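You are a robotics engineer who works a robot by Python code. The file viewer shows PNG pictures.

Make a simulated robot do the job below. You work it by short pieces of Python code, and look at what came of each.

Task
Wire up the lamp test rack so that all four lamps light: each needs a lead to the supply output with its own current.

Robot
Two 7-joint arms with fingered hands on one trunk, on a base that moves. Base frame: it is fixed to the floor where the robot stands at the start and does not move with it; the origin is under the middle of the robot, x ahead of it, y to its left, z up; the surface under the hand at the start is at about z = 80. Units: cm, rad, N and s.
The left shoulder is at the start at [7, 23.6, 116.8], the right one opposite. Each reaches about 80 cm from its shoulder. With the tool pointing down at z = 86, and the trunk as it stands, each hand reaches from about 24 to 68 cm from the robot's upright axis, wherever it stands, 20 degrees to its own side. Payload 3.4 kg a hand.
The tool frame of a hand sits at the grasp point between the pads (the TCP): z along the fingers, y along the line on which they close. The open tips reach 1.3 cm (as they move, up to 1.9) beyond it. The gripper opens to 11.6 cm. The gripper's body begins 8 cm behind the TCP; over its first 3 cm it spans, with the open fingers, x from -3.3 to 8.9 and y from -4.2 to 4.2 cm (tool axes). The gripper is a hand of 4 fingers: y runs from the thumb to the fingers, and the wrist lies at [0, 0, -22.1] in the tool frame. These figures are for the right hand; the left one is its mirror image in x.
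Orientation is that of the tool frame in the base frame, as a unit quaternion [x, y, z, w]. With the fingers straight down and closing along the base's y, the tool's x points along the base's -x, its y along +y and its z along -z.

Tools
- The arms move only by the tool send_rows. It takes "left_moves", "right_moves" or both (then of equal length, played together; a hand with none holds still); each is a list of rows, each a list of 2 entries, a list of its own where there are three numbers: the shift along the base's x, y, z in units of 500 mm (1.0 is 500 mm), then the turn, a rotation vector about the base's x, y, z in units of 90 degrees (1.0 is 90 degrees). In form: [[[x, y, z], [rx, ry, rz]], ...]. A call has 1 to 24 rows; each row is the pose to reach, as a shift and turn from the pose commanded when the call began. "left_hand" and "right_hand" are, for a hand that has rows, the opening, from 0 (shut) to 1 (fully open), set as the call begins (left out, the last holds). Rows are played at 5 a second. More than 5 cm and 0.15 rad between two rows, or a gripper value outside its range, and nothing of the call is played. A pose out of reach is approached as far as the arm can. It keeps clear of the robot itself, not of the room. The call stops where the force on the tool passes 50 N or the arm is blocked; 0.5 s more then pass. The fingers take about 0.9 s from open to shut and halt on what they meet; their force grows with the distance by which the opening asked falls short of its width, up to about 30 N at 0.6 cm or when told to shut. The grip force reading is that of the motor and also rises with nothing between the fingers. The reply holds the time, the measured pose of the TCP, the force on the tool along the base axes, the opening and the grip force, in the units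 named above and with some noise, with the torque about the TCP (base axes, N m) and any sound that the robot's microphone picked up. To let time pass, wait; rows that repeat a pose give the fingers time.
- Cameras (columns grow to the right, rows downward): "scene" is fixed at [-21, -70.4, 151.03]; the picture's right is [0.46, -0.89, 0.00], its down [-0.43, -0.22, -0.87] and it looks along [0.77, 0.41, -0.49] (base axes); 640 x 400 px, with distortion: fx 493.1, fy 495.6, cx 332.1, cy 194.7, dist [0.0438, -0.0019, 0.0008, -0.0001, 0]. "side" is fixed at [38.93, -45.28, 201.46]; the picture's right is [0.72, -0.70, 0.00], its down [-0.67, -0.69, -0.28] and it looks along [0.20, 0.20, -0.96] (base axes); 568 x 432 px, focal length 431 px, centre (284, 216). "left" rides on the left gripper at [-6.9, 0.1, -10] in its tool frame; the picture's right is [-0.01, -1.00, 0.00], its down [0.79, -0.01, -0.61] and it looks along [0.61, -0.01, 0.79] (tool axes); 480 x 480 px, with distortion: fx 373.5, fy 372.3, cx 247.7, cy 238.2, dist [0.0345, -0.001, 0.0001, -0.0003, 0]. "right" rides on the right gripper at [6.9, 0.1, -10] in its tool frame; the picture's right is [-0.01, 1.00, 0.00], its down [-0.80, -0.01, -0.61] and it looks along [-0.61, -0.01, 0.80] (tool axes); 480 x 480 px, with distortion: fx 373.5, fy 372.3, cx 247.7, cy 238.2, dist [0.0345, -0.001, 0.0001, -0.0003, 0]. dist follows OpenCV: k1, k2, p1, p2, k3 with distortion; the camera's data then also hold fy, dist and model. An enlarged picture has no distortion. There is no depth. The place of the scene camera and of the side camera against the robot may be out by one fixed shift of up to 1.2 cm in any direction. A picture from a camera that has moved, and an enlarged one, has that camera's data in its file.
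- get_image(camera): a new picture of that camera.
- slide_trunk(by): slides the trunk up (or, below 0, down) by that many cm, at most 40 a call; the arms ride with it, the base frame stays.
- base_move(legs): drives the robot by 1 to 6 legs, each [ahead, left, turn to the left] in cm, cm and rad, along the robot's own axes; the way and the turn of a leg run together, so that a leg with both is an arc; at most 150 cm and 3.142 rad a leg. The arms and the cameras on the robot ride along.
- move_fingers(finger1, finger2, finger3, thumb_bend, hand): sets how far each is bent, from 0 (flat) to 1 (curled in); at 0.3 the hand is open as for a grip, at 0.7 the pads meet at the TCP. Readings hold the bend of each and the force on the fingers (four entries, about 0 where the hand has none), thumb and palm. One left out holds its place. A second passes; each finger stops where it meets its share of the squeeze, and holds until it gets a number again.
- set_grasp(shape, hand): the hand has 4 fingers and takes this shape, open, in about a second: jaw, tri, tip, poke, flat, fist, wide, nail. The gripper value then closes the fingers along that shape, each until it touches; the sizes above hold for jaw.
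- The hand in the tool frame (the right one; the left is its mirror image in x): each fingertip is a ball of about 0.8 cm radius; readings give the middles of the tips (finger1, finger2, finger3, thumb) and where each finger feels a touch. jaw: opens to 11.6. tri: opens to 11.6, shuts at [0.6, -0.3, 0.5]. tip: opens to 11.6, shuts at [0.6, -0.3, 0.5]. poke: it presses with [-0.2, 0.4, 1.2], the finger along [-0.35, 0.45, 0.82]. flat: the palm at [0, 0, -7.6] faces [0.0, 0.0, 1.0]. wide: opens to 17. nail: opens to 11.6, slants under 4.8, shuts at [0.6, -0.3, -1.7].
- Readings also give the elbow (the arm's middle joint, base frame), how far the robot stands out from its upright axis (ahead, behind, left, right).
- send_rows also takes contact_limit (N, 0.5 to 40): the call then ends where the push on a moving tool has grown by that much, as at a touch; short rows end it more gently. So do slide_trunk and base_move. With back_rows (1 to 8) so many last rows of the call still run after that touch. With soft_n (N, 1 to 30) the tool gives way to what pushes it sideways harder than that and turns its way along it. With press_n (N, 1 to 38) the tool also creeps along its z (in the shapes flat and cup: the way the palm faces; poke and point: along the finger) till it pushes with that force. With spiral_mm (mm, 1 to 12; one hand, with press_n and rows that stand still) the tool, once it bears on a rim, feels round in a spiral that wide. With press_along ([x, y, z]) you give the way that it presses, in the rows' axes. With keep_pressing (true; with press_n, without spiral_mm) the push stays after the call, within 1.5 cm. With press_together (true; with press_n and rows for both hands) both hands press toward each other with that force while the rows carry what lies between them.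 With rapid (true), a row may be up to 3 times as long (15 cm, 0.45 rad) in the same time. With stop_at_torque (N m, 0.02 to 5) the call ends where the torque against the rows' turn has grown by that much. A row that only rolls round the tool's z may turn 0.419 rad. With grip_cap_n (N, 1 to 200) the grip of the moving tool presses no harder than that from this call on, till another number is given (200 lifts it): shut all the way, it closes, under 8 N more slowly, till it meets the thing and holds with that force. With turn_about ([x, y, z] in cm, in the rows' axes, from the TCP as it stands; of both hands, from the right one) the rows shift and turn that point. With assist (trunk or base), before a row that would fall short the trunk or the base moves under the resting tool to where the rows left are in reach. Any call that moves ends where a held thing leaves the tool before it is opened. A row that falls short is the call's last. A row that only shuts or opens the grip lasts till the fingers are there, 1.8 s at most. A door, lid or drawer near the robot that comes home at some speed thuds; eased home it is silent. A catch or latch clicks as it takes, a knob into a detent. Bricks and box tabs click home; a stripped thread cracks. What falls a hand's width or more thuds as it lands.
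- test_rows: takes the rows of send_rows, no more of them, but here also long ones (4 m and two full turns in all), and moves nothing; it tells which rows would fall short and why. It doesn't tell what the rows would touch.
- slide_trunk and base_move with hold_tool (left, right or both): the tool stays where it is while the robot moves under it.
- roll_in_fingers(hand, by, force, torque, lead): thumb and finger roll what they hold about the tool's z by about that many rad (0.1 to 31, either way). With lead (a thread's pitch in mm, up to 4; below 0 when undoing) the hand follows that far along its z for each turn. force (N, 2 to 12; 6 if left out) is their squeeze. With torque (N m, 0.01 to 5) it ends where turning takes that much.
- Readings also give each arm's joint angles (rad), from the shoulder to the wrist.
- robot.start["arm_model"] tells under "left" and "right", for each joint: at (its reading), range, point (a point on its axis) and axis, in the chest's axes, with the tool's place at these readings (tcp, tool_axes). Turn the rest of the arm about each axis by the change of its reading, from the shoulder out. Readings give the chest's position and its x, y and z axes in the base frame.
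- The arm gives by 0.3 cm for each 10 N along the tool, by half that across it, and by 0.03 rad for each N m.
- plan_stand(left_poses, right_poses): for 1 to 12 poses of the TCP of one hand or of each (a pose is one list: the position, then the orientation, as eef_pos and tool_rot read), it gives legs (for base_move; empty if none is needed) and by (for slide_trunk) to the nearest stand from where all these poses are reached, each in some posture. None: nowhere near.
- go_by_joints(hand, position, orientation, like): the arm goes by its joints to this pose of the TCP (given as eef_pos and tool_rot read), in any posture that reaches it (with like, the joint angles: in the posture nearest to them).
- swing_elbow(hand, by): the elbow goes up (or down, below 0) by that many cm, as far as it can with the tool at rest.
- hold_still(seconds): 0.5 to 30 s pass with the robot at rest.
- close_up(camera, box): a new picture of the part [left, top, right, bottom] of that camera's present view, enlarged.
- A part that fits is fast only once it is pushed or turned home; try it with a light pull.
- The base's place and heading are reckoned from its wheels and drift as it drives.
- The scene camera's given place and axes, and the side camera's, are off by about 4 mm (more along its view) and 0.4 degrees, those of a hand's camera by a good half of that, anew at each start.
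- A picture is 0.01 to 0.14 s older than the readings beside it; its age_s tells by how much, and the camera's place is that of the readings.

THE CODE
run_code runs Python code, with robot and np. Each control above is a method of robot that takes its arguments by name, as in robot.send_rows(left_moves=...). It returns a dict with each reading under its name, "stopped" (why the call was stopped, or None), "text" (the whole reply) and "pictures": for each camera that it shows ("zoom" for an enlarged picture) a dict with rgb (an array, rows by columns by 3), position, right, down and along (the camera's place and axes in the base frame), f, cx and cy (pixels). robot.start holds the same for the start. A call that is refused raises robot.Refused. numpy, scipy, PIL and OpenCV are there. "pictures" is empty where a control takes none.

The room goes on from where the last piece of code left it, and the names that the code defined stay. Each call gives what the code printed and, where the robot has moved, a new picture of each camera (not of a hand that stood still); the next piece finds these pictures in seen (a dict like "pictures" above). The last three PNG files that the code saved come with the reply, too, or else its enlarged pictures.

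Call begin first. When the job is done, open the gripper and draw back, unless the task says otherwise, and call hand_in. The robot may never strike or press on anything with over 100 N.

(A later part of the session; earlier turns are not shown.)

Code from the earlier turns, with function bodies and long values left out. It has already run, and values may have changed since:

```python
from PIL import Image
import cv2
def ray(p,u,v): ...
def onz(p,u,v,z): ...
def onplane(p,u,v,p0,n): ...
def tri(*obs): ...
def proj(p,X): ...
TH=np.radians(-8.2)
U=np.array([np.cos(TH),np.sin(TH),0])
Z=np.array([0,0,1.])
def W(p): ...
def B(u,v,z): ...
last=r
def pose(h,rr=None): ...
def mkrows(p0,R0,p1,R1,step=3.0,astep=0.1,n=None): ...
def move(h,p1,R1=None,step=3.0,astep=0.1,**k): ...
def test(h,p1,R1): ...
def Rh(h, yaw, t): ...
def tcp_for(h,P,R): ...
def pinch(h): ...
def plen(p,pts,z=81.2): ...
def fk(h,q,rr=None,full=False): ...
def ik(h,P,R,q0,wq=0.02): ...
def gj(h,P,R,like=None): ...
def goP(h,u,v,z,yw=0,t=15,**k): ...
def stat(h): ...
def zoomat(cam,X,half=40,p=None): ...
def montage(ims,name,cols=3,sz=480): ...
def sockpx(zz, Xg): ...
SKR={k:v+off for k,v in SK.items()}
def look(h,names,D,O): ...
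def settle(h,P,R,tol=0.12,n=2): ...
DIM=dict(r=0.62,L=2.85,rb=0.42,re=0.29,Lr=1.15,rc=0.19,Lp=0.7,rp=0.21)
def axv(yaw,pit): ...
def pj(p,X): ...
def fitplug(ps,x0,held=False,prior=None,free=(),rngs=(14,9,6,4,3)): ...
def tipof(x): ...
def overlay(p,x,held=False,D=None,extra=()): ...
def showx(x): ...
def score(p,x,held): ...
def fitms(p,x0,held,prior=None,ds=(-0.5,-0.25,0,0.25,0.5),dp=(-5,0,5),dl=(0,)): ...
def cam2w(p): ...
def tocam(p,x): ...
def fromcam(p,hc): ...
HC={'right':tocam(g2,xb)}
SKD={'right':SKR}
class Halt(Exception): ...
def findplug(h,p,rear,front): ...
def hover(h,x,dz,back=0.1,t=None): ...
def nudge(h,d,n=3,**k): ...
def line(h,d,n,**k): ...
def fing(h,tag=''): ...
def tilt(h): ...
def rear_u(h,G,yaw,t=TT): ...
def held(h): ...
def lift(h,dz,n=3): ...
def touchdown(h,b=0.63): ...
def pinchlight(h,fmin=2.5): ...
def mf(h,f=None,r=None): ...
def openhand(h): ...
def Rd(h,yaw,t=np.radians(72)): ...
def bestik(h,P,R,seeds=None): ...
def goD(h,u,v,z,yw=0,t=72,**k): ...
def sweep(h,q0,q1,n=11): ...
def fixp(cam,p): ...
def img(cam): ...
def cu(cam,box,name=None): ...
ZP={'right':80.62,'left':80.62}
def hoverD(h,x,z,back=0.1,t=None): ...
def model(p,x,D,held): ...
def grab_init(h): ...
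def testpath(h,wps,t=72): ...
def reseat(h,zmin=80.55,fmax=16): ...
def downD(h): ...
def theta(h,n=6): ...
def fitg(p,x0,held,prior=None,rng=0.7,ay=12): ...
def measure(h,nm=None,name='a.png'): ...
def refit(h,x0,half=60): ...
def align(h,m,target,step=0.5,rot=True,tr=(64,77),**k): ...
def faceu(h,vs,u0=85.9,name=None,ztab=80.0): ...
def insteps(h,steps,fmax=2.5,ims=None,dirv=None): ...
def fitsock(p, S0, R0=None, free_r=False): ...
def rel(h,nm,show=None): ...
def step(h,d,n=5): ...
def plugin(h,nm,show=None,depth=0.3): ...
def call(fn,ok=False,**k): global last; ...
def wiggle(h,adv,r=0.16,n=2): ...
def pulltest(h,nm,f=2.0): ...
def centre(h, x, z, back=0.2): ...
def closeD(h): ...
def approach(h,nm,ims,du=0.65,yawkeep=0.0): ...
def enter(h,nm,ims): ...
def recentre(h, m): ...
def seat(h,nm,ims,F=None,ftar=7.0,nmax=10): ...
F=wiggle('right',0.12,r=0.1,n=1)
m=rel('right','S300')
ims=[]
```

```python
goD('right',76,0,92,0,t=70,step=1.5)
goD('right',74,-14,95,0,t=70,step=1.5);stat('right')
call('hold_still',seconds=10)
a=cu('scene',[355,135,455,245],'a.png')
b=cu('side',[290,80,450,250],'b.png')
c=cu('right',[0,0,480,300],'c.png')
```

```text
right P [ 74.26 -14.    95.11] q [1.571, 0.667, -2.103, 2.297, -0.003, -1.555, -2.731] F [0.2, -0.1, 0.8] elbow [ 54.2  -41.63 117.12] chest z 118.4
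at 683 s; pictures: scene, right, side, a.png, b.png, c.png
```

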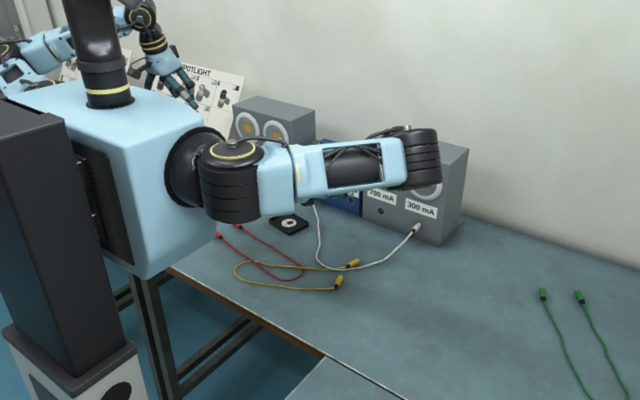

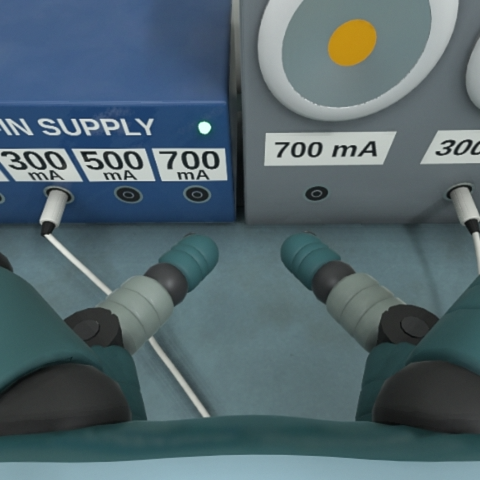

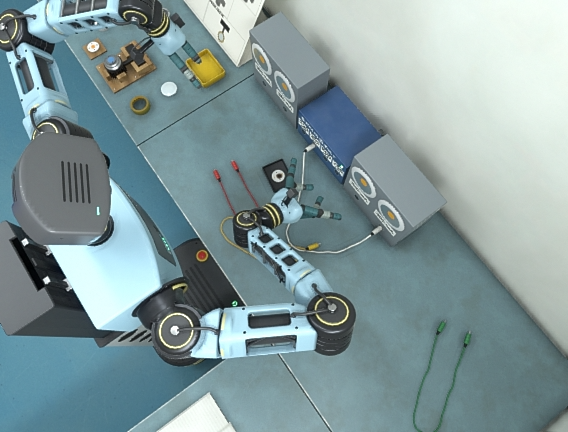

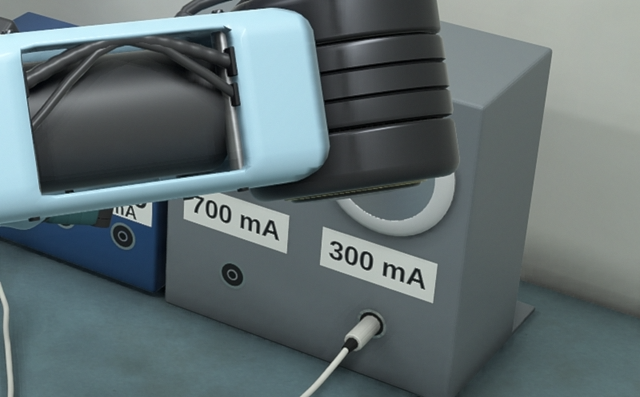

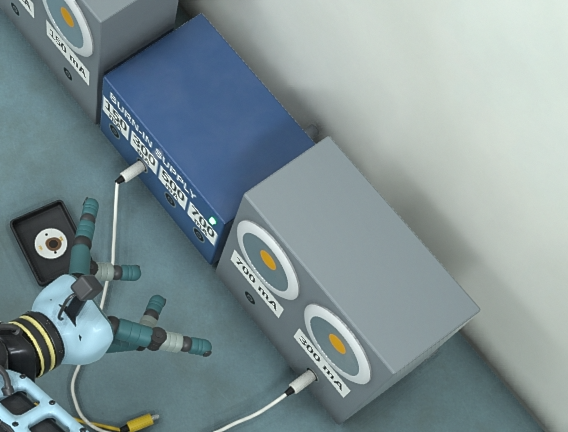

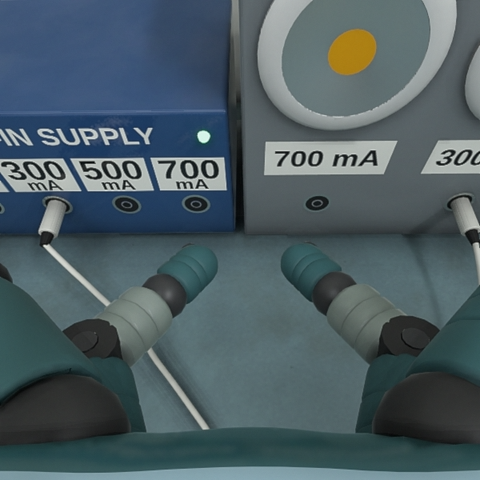

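```python
goD('right',78,-30,89,10,t=68,step=1.5);stat('right');call('hold_still',seconds=0.5)
ims=[];q=plugin('right','R300',ims,depth=0.8)
zs=cu('side',[365,215,401,251]);ims.append(zs['rgb'][:432,:432])
zs=cu('scene',[360,145,450,235]);ims.append(zs['rgb'])
montage(ims,'a.png',cols=2)
```

```text
right P [ 77.77 -29.91  88.73] q [1.518, 1.271, -2.225, 2.103, -0.503, -0.717, -2.681] F [-0.1, 0.2, 0.1] elbow [ 41.56 -52.39 116.66] chest z 118.98
plug C [ 84.15 -30.42  84.51] yaw 0.4 pitch 1.0 score 4.8 S [ 86.   -30.39  84.14] rel [-0.44  0.02 -0.41] gap -0.02
at 686 s; pictures: scene, right, side, a.png
```

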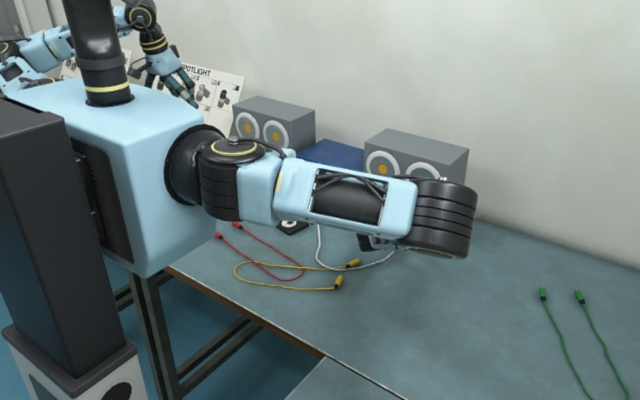

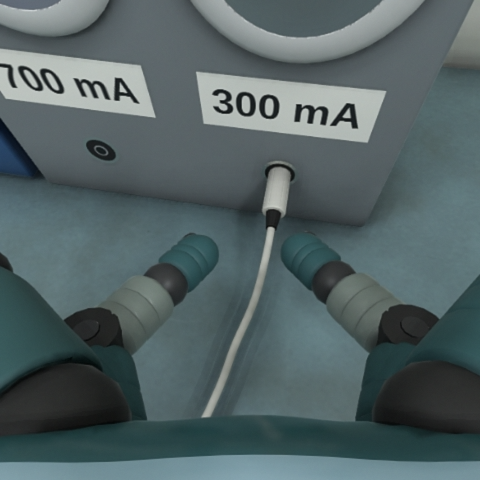

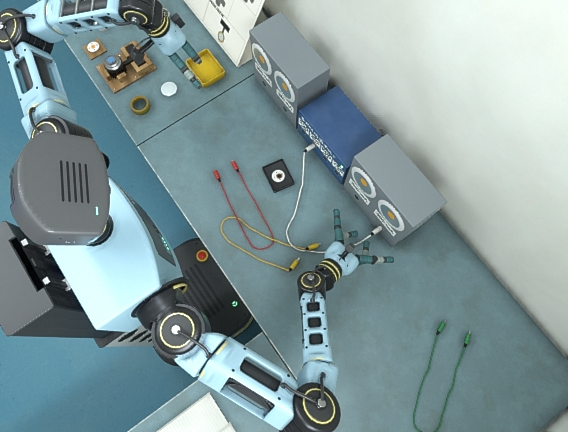

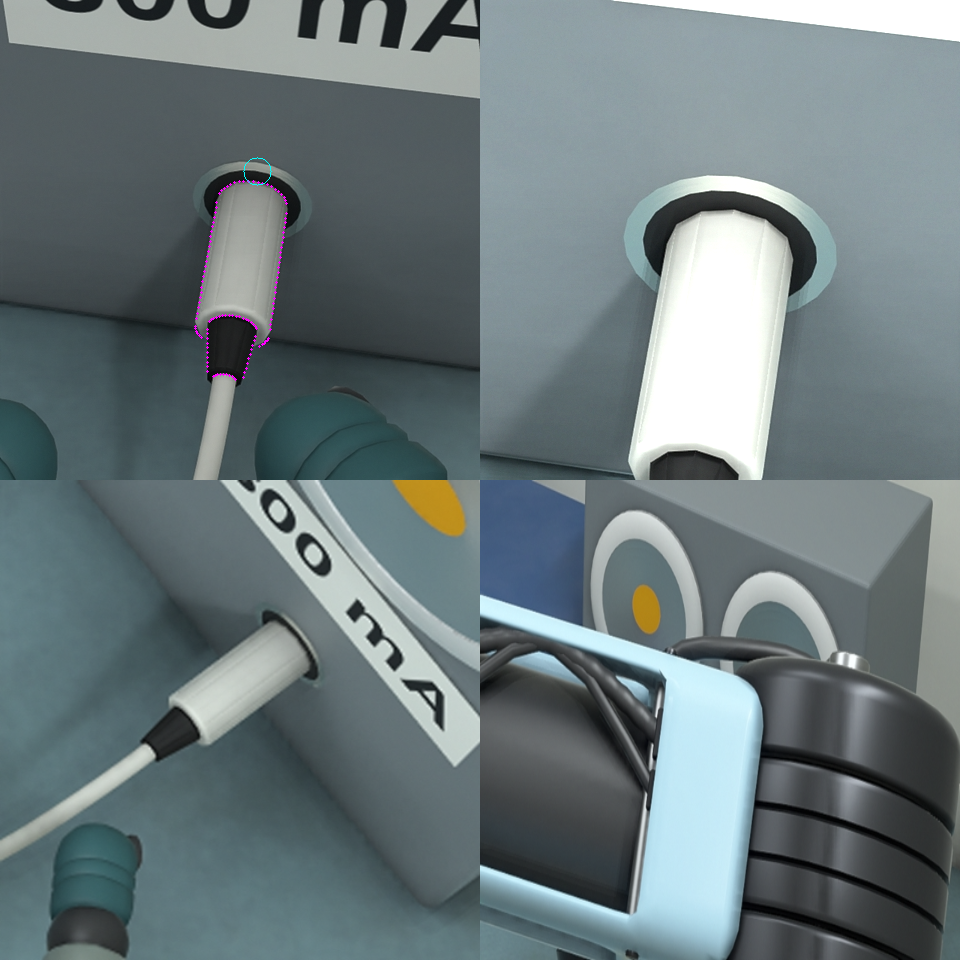

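```python
goD('right',74,-38,95,30,t=70,step=1.5);stat('right')
sd1=cu('side',[400,300,500,376],'a.png')
r=call('base_move',legs=[[3.0,-4.0,0]])
print(r['robot x, y, heading'],r['stands out'])
r=call('slide_trunk',by=-4);stat('right');stat('left')
testpath('right',[(78,-50,90,33),(82.5,-60,85,35),(82.5,-60,80.8,35)],73)
```

```text
right P [ 74.18 -37.95  95.12] q [1.044, 1.721, -1.564, 2.016, -2.667, -0.225, -0.716] F [1.0, 0.0, 0.0] elbow [ 30.01 -54.26 119.8 ] chest z 118.99
[25.86, -11.01, -0.146] [55.3, 26.3, 57.0, 56.8]
right P [ 76.91 -41.89  91.15] q [1.045, 1.721, -1.567, 2.018, -2.649, -0.225, -0.735] F [0.3, 0.4, 0.8] elbow [ 32.9  -58.31 115.83] chest z 115.04
left P [ 70.9   26.05 106.08] q [1.843, 1.461, -1.428, 2.152, -1.485, 1.7, 2.271] F [0.3, -0.9, -0.5] elbow [ 40.01  43.35 117.22] chest z 115.04
every row is in reach
right fingertips at the last pose, as now bent (base frame): [[77.0, -79.6, 84.8], [74.0, -73.0, 80.8], [72.2, -69.5, 80.8], [68.7, -63.2, 84.8]]
at 692 s; pictures: scene, right, left, side, a.png
```

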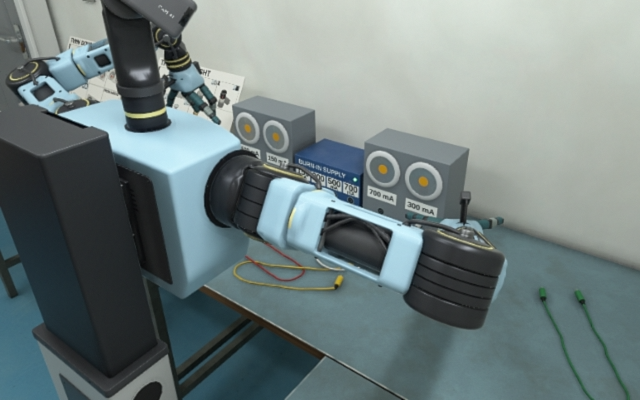

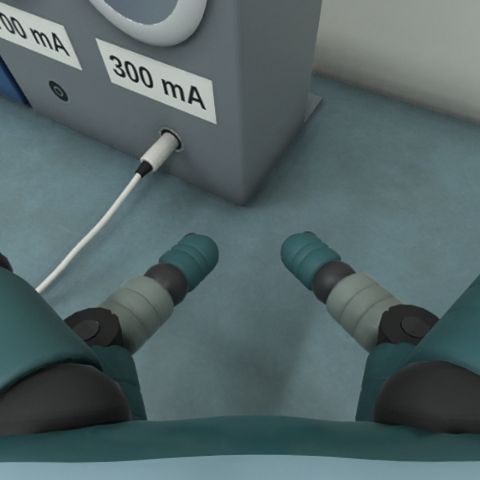

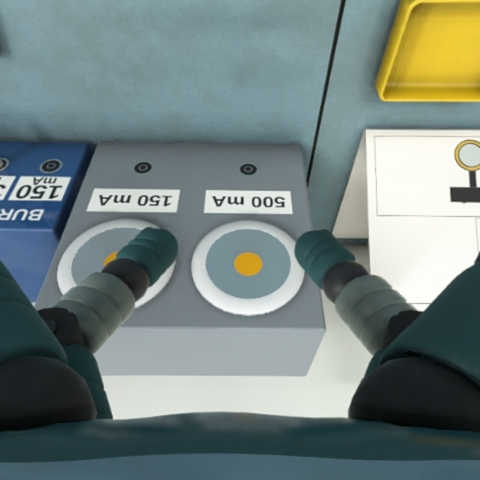

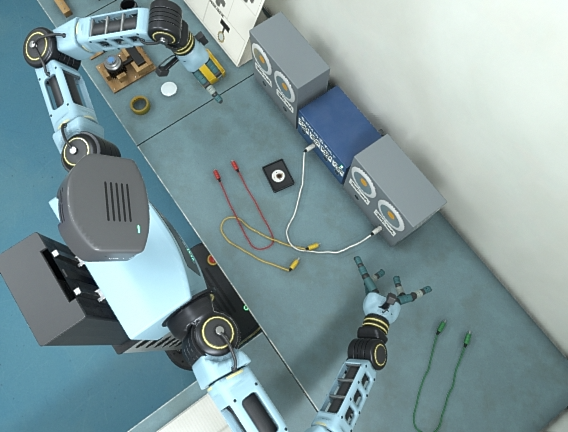

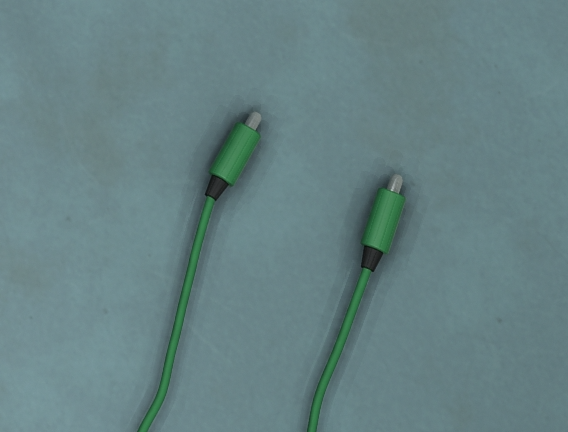

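```python
def fromside(p,rear,front):
    a_=onz(p,*rear,81.4);b_=onz(p,*front,81.4);d=(b_-a_)/np.linalg.norm(b_-a_)
    c=(a_+b_)/2+B(0.6,-0.2,0);c[2]=80.62
    return np.r_[c,np.arctan2(d[1],d[0]),0]
gA=fromside(sd1,(221,178),(249,128));gB=fromside(sd1,(375,249),(392,194));print(showx(gA),showx(gB))
call('slide_trunk',by=-3)
goD('right',79,-52,88,28,t=72,step=1.5)
hoverD('right',gA,84.5);stat('right')
x,g=refit('right',gA);montage([img('right')['rgb'],overlay(g,x)],'a.png',cols=2)
```

```text
C [ 82.5  -60.95  80.62] yaw 19.8 pitch 0.0 C [ 86.08 -67.41  80.62] yaw 30.2 pitch 0.0
right P [ 82.33 -60.85  84.44] q [0.885, 1.482, -1.47, 1.241, -2.709, -0.634, -0.559] F [0.6, -0.4, -1.0] elbow [ 38.49 -57.5  108.95] chest z 111.94
on table C [ 82.25 -61.24  80.57] yaw 20.2 pitch 1.1 score 1.86
at 699 s; pictures: scene, right, left, side, a.png
```

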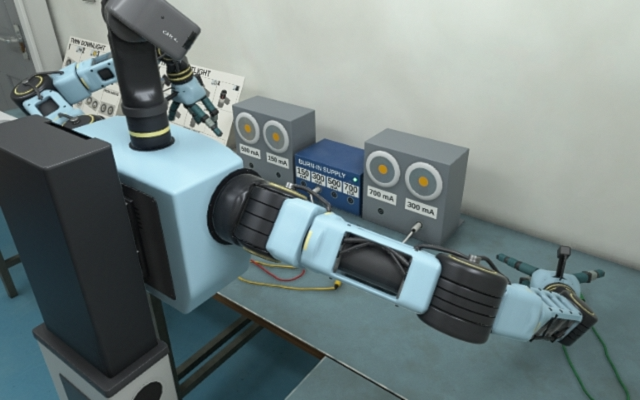

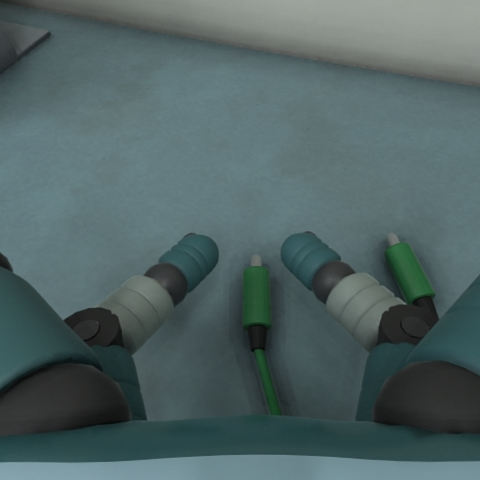

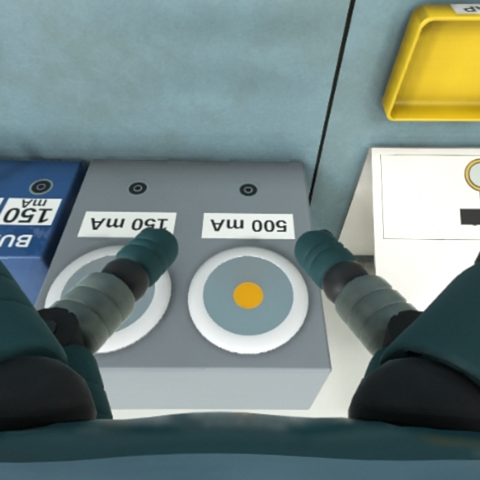

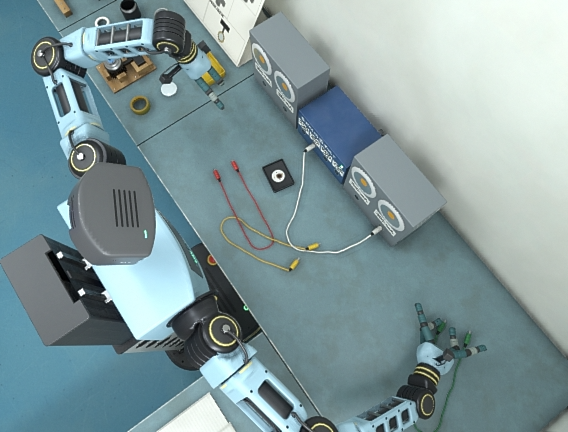

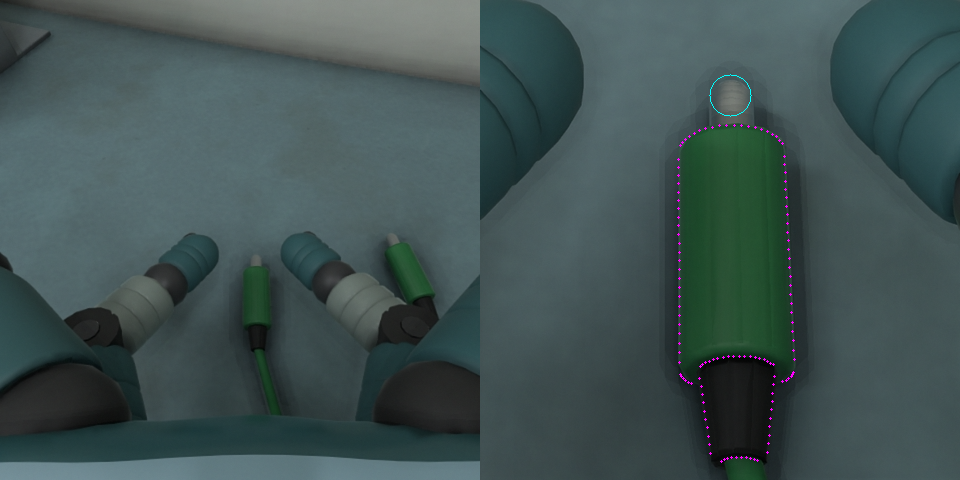

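```python
SMIN=[1.0]
def refit(h,x0,half=60):
    g=zoomat(h,x0[:3],half)
    pr=lambda y:np.array([(y[2]-ZP[h])*60,y[4]*150])
    x,s=fitg(g,x0,False,pr,rng=1.0)
    print('on table',showx(x),'score',round(s,2))
    if s<SMIN[0]:
        Image.fromarray(overlay(g,x)).save('c.png');raise Halt('bad fit')
    return x,g
def closeD(h,press=True):
    for i in range(4):
        rr=nudge(h,Z*0.06,4,ok=True)
        if max(rr[h+'_finger forces'][1:3])<0.25: break
    mf(h,0.65);mf(h,0.678);fing(h,'closed')
    if press:
        for i in range(6):
            rr=nudge(h,-Z*0.08,4,ok=True);Fz=rr.get(h+'_mean force',[0,0,0])[2]
            if Fz>3.5 and not rr.get('stopped'): break
        fing(h,'pressed')
    lift(h,1.0,4);return theta(h,4)
def pickD(h,x,ims,back=0.2,press=True):
    hoverD(h,x,82.3,back=back);x,g=refit(h,x)
    hoverD(h,x,81.6,back=back);x,g=centre(h,x,81.6,back=back);ims.append(overlay(g,x))
    line(h,-Z*0.25,2);downD(h);dx=closeD(h,press);ims.append(grab_init(h));stat(h);return dx
def putdown(h):
    line(h,-Z*(pinch(h)[2]-81.2),max(2,int(pinch(h)[2]-81.2)+1),ok=True)
    line(h,-Z*0.8,6,contact_limit=1.5)
    mf(h,0.61);line(h,Z*3.5,4,ok=True)
    if pinch(h)[2]<83: line(h,Z*(84.3-pinch(h)[2]),4,ok=True)
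ims=[];pickD('right',x,ims)
for u,v,z,yw in [(81,-57,82.5,20),(77,-45,82.5,20)]:
    goD('right',u,v,z,yw,t=73,step=0.9,astep=0.05)
fing('right');stat('right');ims.append(img('right')['rgb'])
montage(ims,'a.png')
```

```text
on table C [ 82.35 -61.15  80.48] yaw 20.1 pitch 1.3 score 1.8
on table C [ 82.37 -61.27  80.36] yaw 20.0 pitch 1.5 score 1.8
STOPPED send_rows stopped in row 8 (right hand): the force on the tool changed by as muc
down P [ 82.01 -61.46  80.72] F [-0.22  0.1   1.8 ] ff [0.0, 1.6, 0.9, 0.0] tips [[1.88, 9.21, -1.06], [-1.92, 1.79, 0.61], [-1.86, -1.41, 0.62], [1.89, -9.16, -1.09]] touch [None, [-2.44, 1.75, 1.34], [-2.52, -1.55, 1.0], None]
closed P [ 82.05 -61.42  80.61] F [-0.17  0.09  0.72] ff [0.0, 1.2, 1.3, 0.0] tips [[1.88, 9.21, -1.06], [-1.92, 0.87, 0.31], [-1.85, -1.88, 0.41], [1.89, -9.16, -1.09]] touch [None, [-1.99, 0.23, 0.5], [-2.1, -1.35, 0.59], None]
STOPPED send_rows stopped in row 2 (right hand): the held thing left the tool; the comma
pressed P [ 82.06 -61.3   80.71] F [-0.54 -0.74  4.22] ff [0.1, 4.7, 0.4, 0.0] tips [[1.88, 9.21, -1.06], [-1.86, 1.87, 0.55], [-1.9, -0.93, 0.38], [1.89, -9.16, -1.09]] touch [None, [-2.28, 2.05, 1.51], [-2.28, -0.63, 0.6], None]
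STOPPED send_rows stopped in row 4 (right hand): the held thing left the tool; the comma
Traceback (most recent call last):
  File "code82", line 31, in <module>
    ims=[];pickD('right',x,ims)
           ~~~~~^^^^^^^^^^^^^^^
  File "code82", line 25, in pickD
    line(h,-Z*0.25,2);downD(h);dx=closeD(h,press);ims.append(grab_init(h));stat(h);return dx
                                  ~~~~~~^^^^^^^^^
  File "code82", line 21, in closeD
    lift(h,1.0,4);return theta(h,4)
    ~~~~^^^^^^^^^
  File "code31", line 9, in lift
    if not held(h): raise Halt('lost')
                    ^^^^^^^^^^^^^^^^^^
Halt: lost
at 718 s; pictures: scene, right, side, 1137_zoom.png, 1142_zoom.png
```

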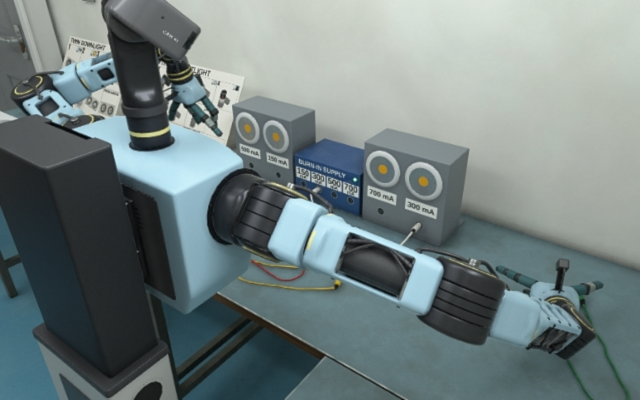

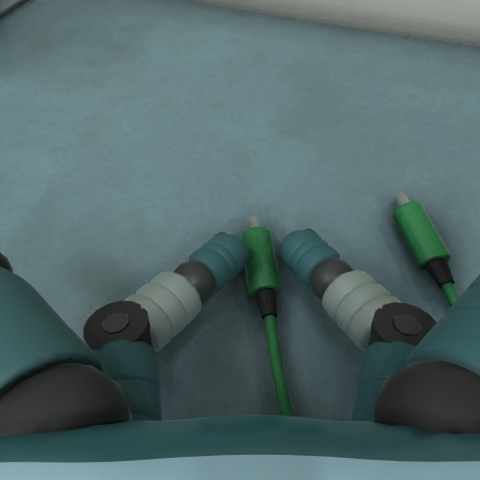

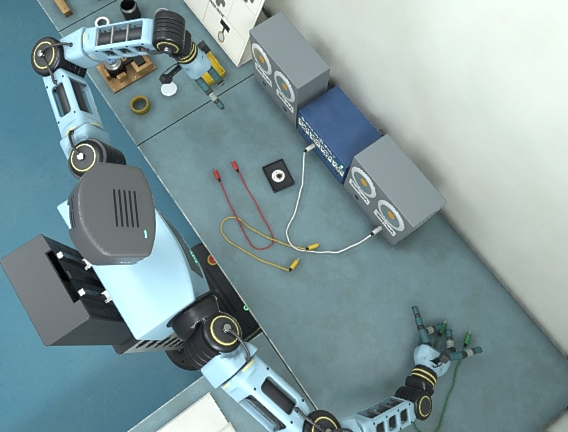

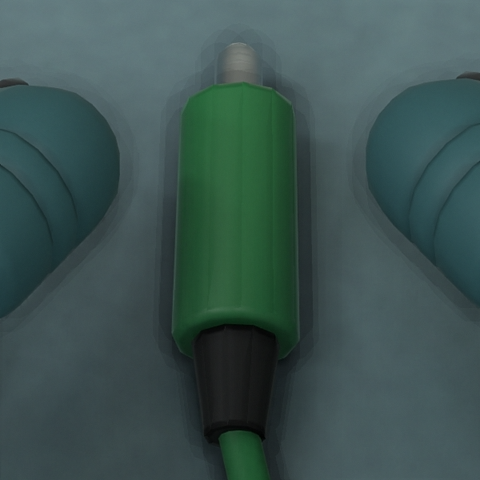

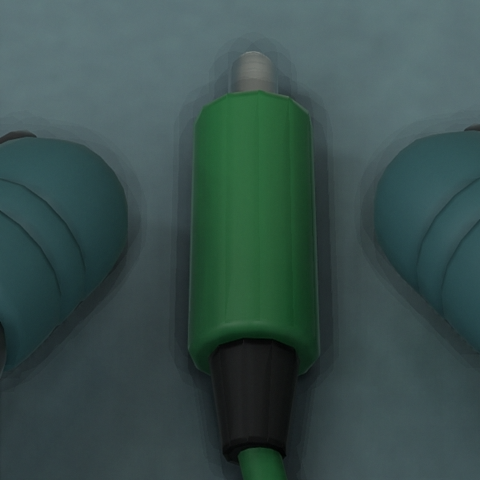

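```python
def closeD(h,press=True):
    mf(h,0.69);fing(h,'closed')
    try: lift(h,1.0,4)
    except Halt: return None
    return theta(h,4)
def pickD(h,x,ims,back=0.2,tries=3,dxmax=0.06):
    for k in range(tries):
        mf(h,0.61)
        if k: x,g=refit(h,x)
        if k==0: hoverD(h,x,82.3,back=back);x,g=refit(h,x)
        hoverD(h,x,81.6,back=back);x,g=centre(h,x,81.6,back=back)
        line(h,-Z*0.25,2);downD(h)
        if k: nudge(h,-Z*0.06,3,ok=True)
        dx=closeD(h)
        if dx is not None and dx<dxmax: break
        if dx is not None and k<tries-1:
            line(h,-Z*0.6,3,ok=True);mf(h,0.61);line(h,Z*0.6,2,ok=True)
    if dx is None: raise Halt('no grip')
    ims.append(overlay(g,x));ims.append(grab_init(h));stat(h);return dx
mf('right',0.61);x,g=refit('right',x)
ims=[];pickD('right',x,ims,dxmax=0.12)
for u,v,z,yw in [(81,-57,82.5,20),(77,-45,82.5,20)]:
    goD('right',u,v,z,yw,t=73,step=0.9,astep=0.05)
fing('right');stat('right');ims.append(img('right')['rgb'])
montage(ims,'a.png')
```

```text
on table C [ 82.35 -61.56  80.54] yaw 27.4 pitch 0.6 score 2.0
on table C [ 82.4  -61.7   80.61] yaw 26.7 pitch 1.1 score 1.74
on table C [ 82.35 -61.63  80.45] yaw 26.8 pitch 1.5 score 1.8
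STOPPED send_rows stopped in row 7 (right hand): the force on the tool changed by as muc
STOPPED send_rows stopped in row 2 (right hand): the held thing left the tool; the comma
down P [ 82.43 -61.63  80.69] F [-0.05 -0.7   0.79] ff [0.0, 0.5, 0.3, 0.0] tips [[1.88, 9.21, -1.06], [-1.94, 1.78, 0.48], [-1.89, -1.89, 0.39], [1.89, -9.16, -1.09]] touch [None, [-2.57, 1.78, 0.72], [-2.55, -1.95, 0.64], None]
closed P [ 82.26 -61.53  80.7 ] F [-0.18  0.17  1.69] ff [0.0, 3.8, 3.9, 0.0] tips [[1.88, 9.21, -1.06], [-1.94, 1.26, 0.57], [-1.9, -1.14, 0.55], [1.89, -9.16, -1.09]] touch [None, [-2.04, 0.94, 0.73], [-2.01, -0.62, 0.67], None]
contact below tips by 0.01 (1 deg) z 0.57 ff [8.3, 8.3]
init C [ 82.29 -61.53  81.35] yaw 26.1 pitch 3.0 2.32 (array([-0.06,  0.61, 14.51]), array([ 0.01, -0.84,  0.54])) C-tips [ 0.13 -0.03 -0.32]
right P [ 82.2  -61.67  81.65] q [0.874, 1.328, -1.499, 0.935, -2.801, -0.89, -0.517] F [-1.3, 0.3, 0.2] elbow [ 41.54 -56.77 106.05] chest z 112.01
 P [ 76.77 -44.82  82.6 ] F [ 1.32 -0.01 -0.4 ] ff [0.0, 8.3, 8.3, 0.0] tips [[1.88, 9.21, -1.06], [-1.88, 1.01, 0.48], [-1.85, -1.36, 0.58], [1.89, -9.16, -1.09]] touch [None, [-1.87, 0.47, 0.5], [-1.83, -0.79, 0.69], None]
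right P [ 76.77 -44.82  82.6 ] q [0.747, 1.642, -1.501, 1.941, -1.724, -0.424, -1.66] F [1.3, -0.2, -0.4] elbow [ 35.27 -58.23 111.6 ] chest z 112.01
at 739 s; pictures: scene, right, side, a.png
```

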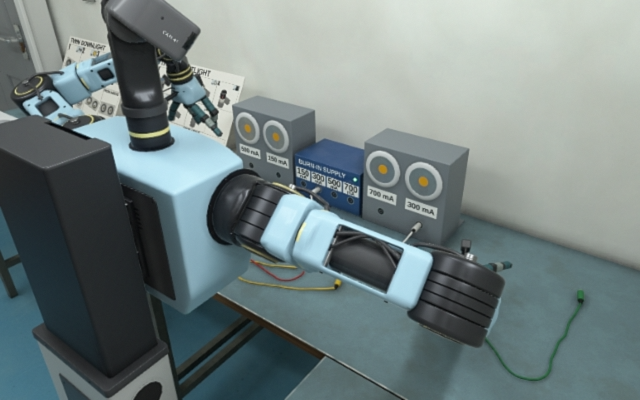

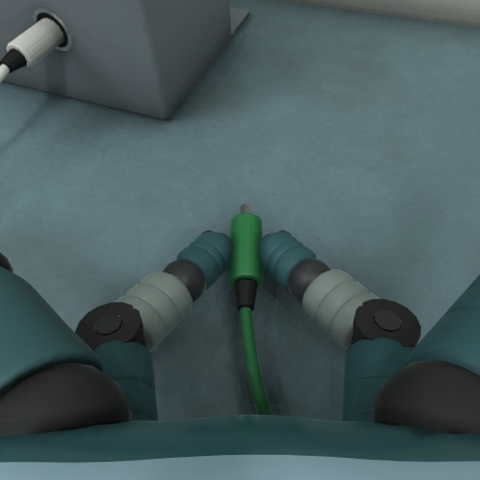

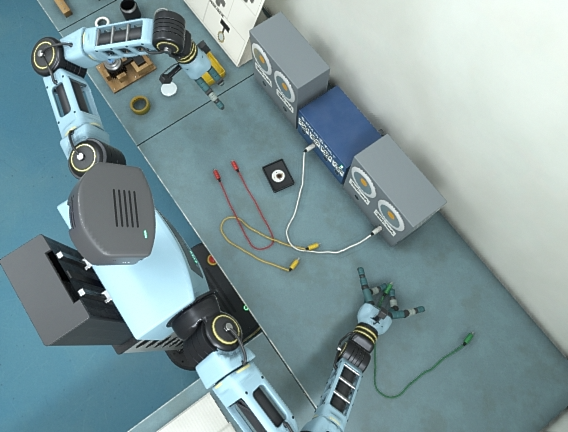

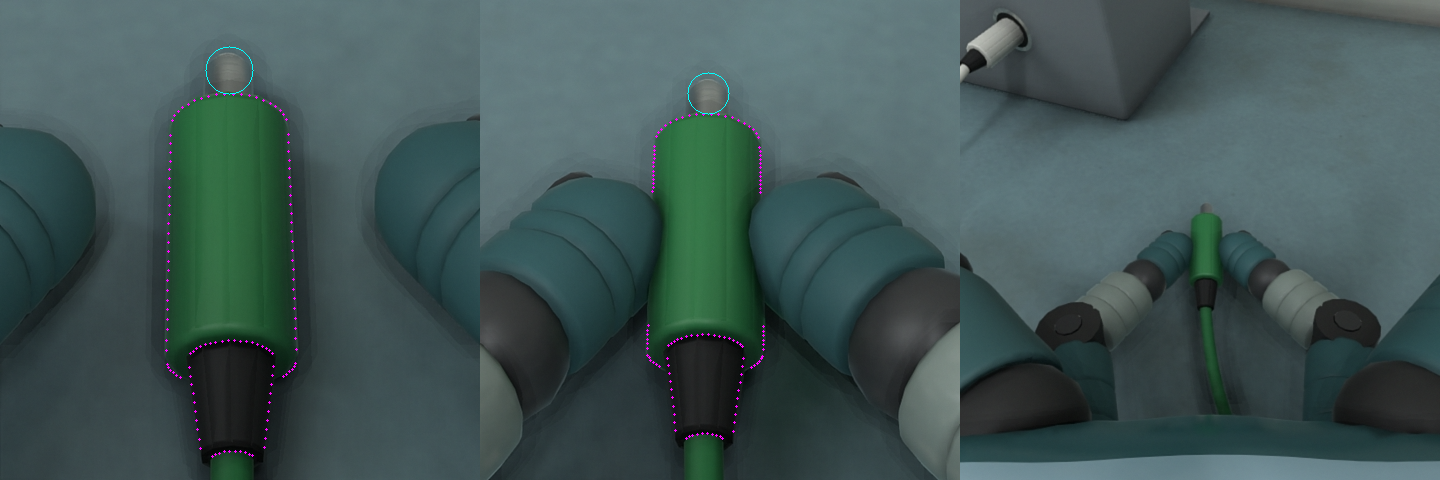

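```python
call('slide_trunk',by=6);stat('right')
testpath('right',[(74,-35,89,14),(75,-25,89,7),(78,-19.2,87,0),(80.5,-19.2,84.7,0),(84.4,-19.2,84.6,0)],73)
for u,v,z,yw in [(74,-35,89,14),(75,-25,89,7),(78,-19.2,87,0),(80.5,-19.2,84.7,0)]:
    goD('right',u,v,z,yw,t=73,step=0.9,astep=0.05)
stat('right');fing('right');theta('right',3);m=measure('right','R700')
```

```text
right P [ 76.79 -44.82  88.51] q [0.813, 1.642, -1.562, 1.943, -1.731, -0.419, -1.656] F [0.7, 0.1, -0.3] elbow [ 34.92 -58.46 117.16] chest z 117.8
every row is in reach
right fingertips at the last pose, as now bent (base frame): [[79.1, -40.2, 88.8], [80.7, -32.1, 84.7], [81.1, -29.9, 84.7], [81.8, -22.0, 88.8]]
right P [ 80.43 -19.18  84.68] q [0.922, 0.719, -1.723, 1.963, -0.468, -1.318, -2.89] F [-0.5, 0.1, 0.4] elbow [ 51.97 -46.74 104.2 ] chest z 118.0
 P [ 80.43 -19.18  84.68] F [-0.51  0.03  0.4 ] ff [0.0, 8.3, 8.3, 0.1] tips [[1.88, 9.21, -1.06], [-1.88, 1.01, 0.48], [-1.85, -1.36, 0.58], [1.89, -9.16, -1.09]] touch [None, [-1.99, 0.54, 0.46], [-1.95, -0.75, 0.59], None]
contact below tips by -0.02 (-1 deg) z 0.56 ff [8.2, 8.2]
C [ 80.51 -19.09  84.51] yaw -0.2 pitch 7.3 tip [ 82.78 -19.09  84.8 ] score 2.91 incam [-0.06  0.59 14.45] [-0.   -0.88  0.47]
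socket seen [ 86.   -19.41  84.37] dia 1.75
socket - tip [ 3.22 -0.32 -0.43]
at 751 s; pictures: scene, right, left, side, a.png
```

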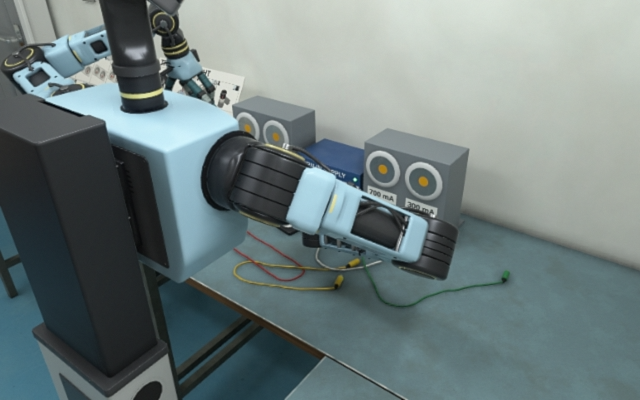

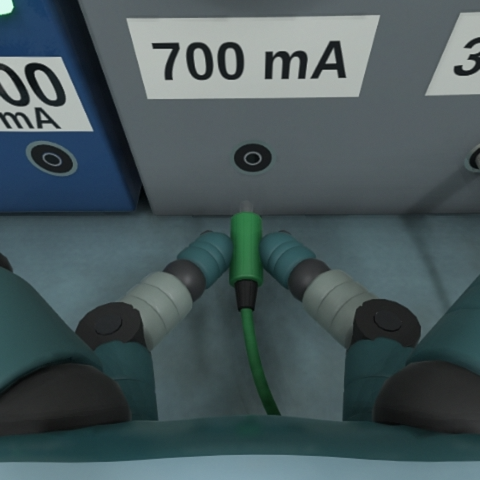

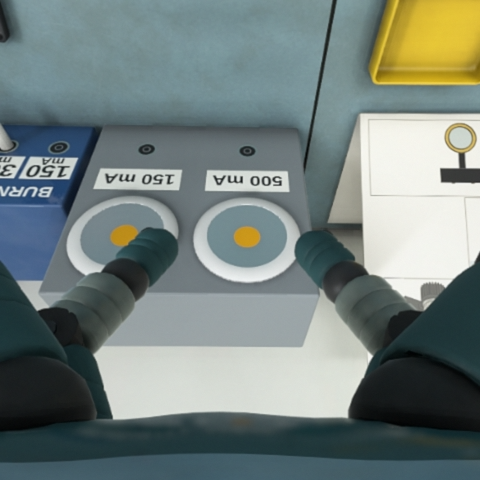

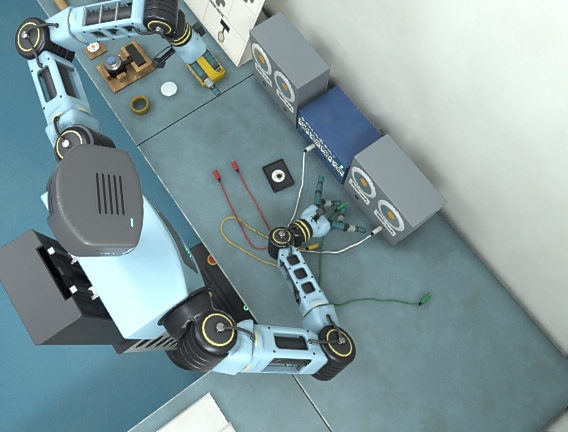

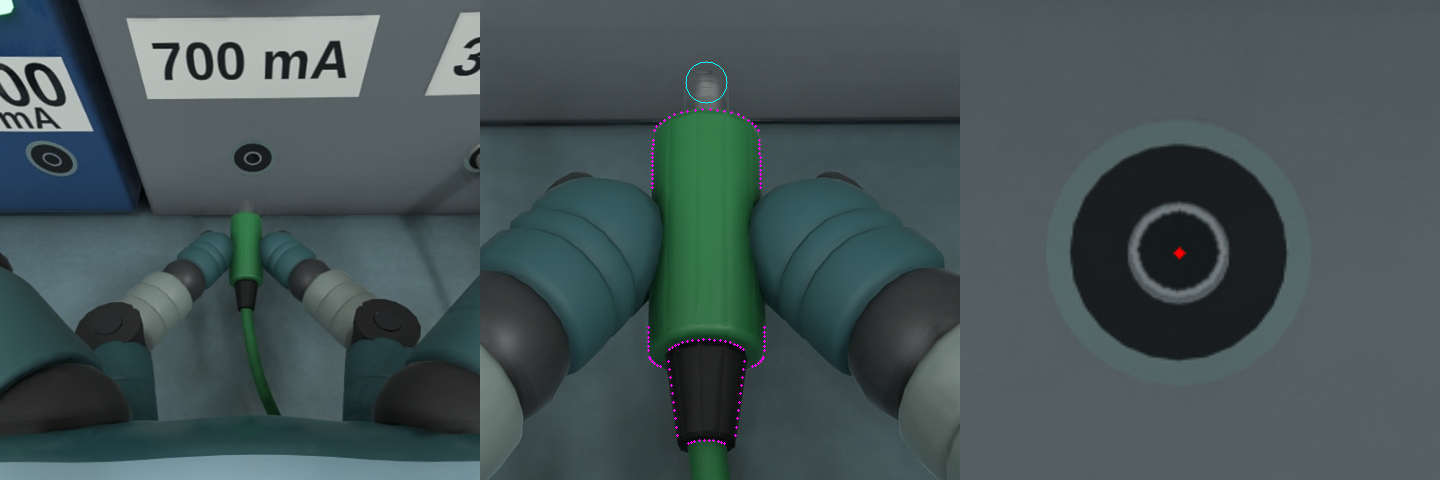

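```python
SOK=[2.5]
def rel(h,nm,show=None):
    g=cu(h,[175,160,325,310+0] if False else [170,165,330,325]);x0=fromcam(g,HC[h])
    x,s=fitms(g,x0,True,ds=(0,),dp=(0,))
    if s<SOK[0]: x,s=max((x,s),fitg(g,x0,True,rng=0.5,ay=8),key=lambda t:t[1])
    if s>0.6*SOK[0]: HC[h]=tocam(g,x)
    zz=zoomat(h,SKD[h][nm],42);S,e,P=fitsock(zz,SKD[h][nm]);tip=tipof(x)+zz['position']-g['position']
    d=W(S-tip);print('rel',d,'S',W(S),'e %.2f'%e,f'yaw {np.degrees(x[3]-TH):.1f} pitch {np.degrees(x[4]):.1f} score {s:.1f}','incam',HC[h][0])
    im=zz['rgb'].copy()
    for q in P[::3]: cv2.circle(im,tuple(np.round(q-.5).astype(int)),1,(255,0,255),-1)
    cv2.circle(im,tuple(np.round(pj(zz,tip)).astype(int)),int(DIM['rp']*zz['f']/((tip-zz['position'])@zz['along'])),(0,255,255),1)
    ims=[overlay(g,x,True),np.clip(im*1.6,0,255).astype(np.uint8)]
    if show is not None: show+=ims
    return dict(x=x,tip=tip,S=S,d=d,s=s)
SKR['R700']=B(86.0,-19.4,84.28)
ims=[]
m=approach('right','R700',ims)
m,F=enter('right','R700',ims)
montage(ims,'a.png',cols=2)
```

```text
rel [ 3.2  -0.31 -0.41] S [ 85.98 -19.41  84.39] e 0.24 yaw -0.2 pitch 7.5 score 3.0 incam [-0.06  0.59 14.46]
rel [ 1.23  0.05 -0.11] S [ 85.89 -19.32  84.32] e 0.21 yaw 0.0 pitch 2.1 score 2.5 incam [-0.06  0.6  14.54]
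  step [0.58 0.05 0.07] F [-0.08 -0.19 -0.16] ff [8.3, 8.3] dx 0.02 []
rel [ 0.55 -0.1  -0.2 ] S [ 85.98 -19.34  84.18] e 0.24 yaw -0.1 pitch 1.7 score 2.5 incam [-0.06  0.6  14.51]
  step [-0.1  -0.1  -0.02] F [-0.02  0.1   0.27] ff [8.3, 8.2] dx -0.00 []
rel [ 0.61  0.07 -0.2 ] S [ 86.05 -19.41  84.3 ] e 0.22 yaw 0.0 pitch 1.9 score 2.5 incam [-0.06  0.6  14.52]
  step [-0.04  0.06 -0.02] F [ 0.1   0.17 -0.06] ff [8.2, 8.1] dx 0.05 []
rel [ 0.61  0.07 -0.2 ] S [ 86.05 -19.42  84.3 ] e 0.22 yaw 0.0 pitch 1.8 score 2.5 incam [-0.06  0.6  14.51]
  step [-0.03  0.06 -0.02] F [-0.23 -0.08  0.16] ff [8.3, 8.2] dx -0.00 []
rel [ 0.65 -0.01 -0.13] S [ 85.86 -19.37  84.19] e 0.23 yaw 0.0 pitch 1.9 score 2.6 incam [-0.06  0.6  14.52]
rel [ 0.65 -0.02 -0.14] S [ 85.86 -19.37  84.19] e 0.23 yaw 0.1 pitch 1.9 score 2.5 incam [-0.06  0.6  14.51]
P [ 82.93 -19.51  84.64] tilt 67.2
  step [0.15 0.   0.  ] F [-0.28 -0.16  0.18] ff [8.3, 8.3] dx -0.00 []
rel [ 0.58 -0.08 -0.08] S [ 85.89 -19.3   84.28] e 0.24 yaw 0.0 pitch 1.7 score 2.5 incam [-0.06  0.6  14.5 ]
  step [ 0.15 -0.06  0.07] F [ 0.02 -0.12 -0.11] ff [8.3, 8.2] dx 0.02 []
rel [ 0.35  0.02 -0.18] S [ 85.99 -19.4   84.32] e 0.22 yaw -0.0 pitch 1.2 score 2.5 incam [-0.06  0.6  14.48]
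  step [0.15 0.   0.  ] F [ 0.16 -0.4  -0.15] ff [8.4, 8.1] dx 0.02 []
rel [ 0.21  0.06 -0.31] S [ 85.97 -19.31  84.29] e 0.24 yaw -0.0 pitch 2.0 score 2.6 incam [-0.06  0.59 14.48]
  step [0.15 0.   0.  ] F [-0.33 -0.28 -0.87] ff [8.2, 7.8] dx -0.03 []
rel [ 0.13  0.   -0.12] S [ 85.97 -19.4   84.28] e 0.24 yaw -1.1 pitch -0.4 score 2.5 incam [-0.12  0.61 14.49]
  step [0.15 0.   0.  ] F [-1.61 -0.07 -0.44] ff [8.1, 8.0] dx -0.03 []
rel [ 0.03  0.01 -0.11] S [ 86.03 -19.34  84.3 ] e 0.22 yaw -0.9 pitch -1.4 score 2.6 incam [-0.12  0.62 14.52]
at 763 s; pictures: scene, right, side, a.png
```

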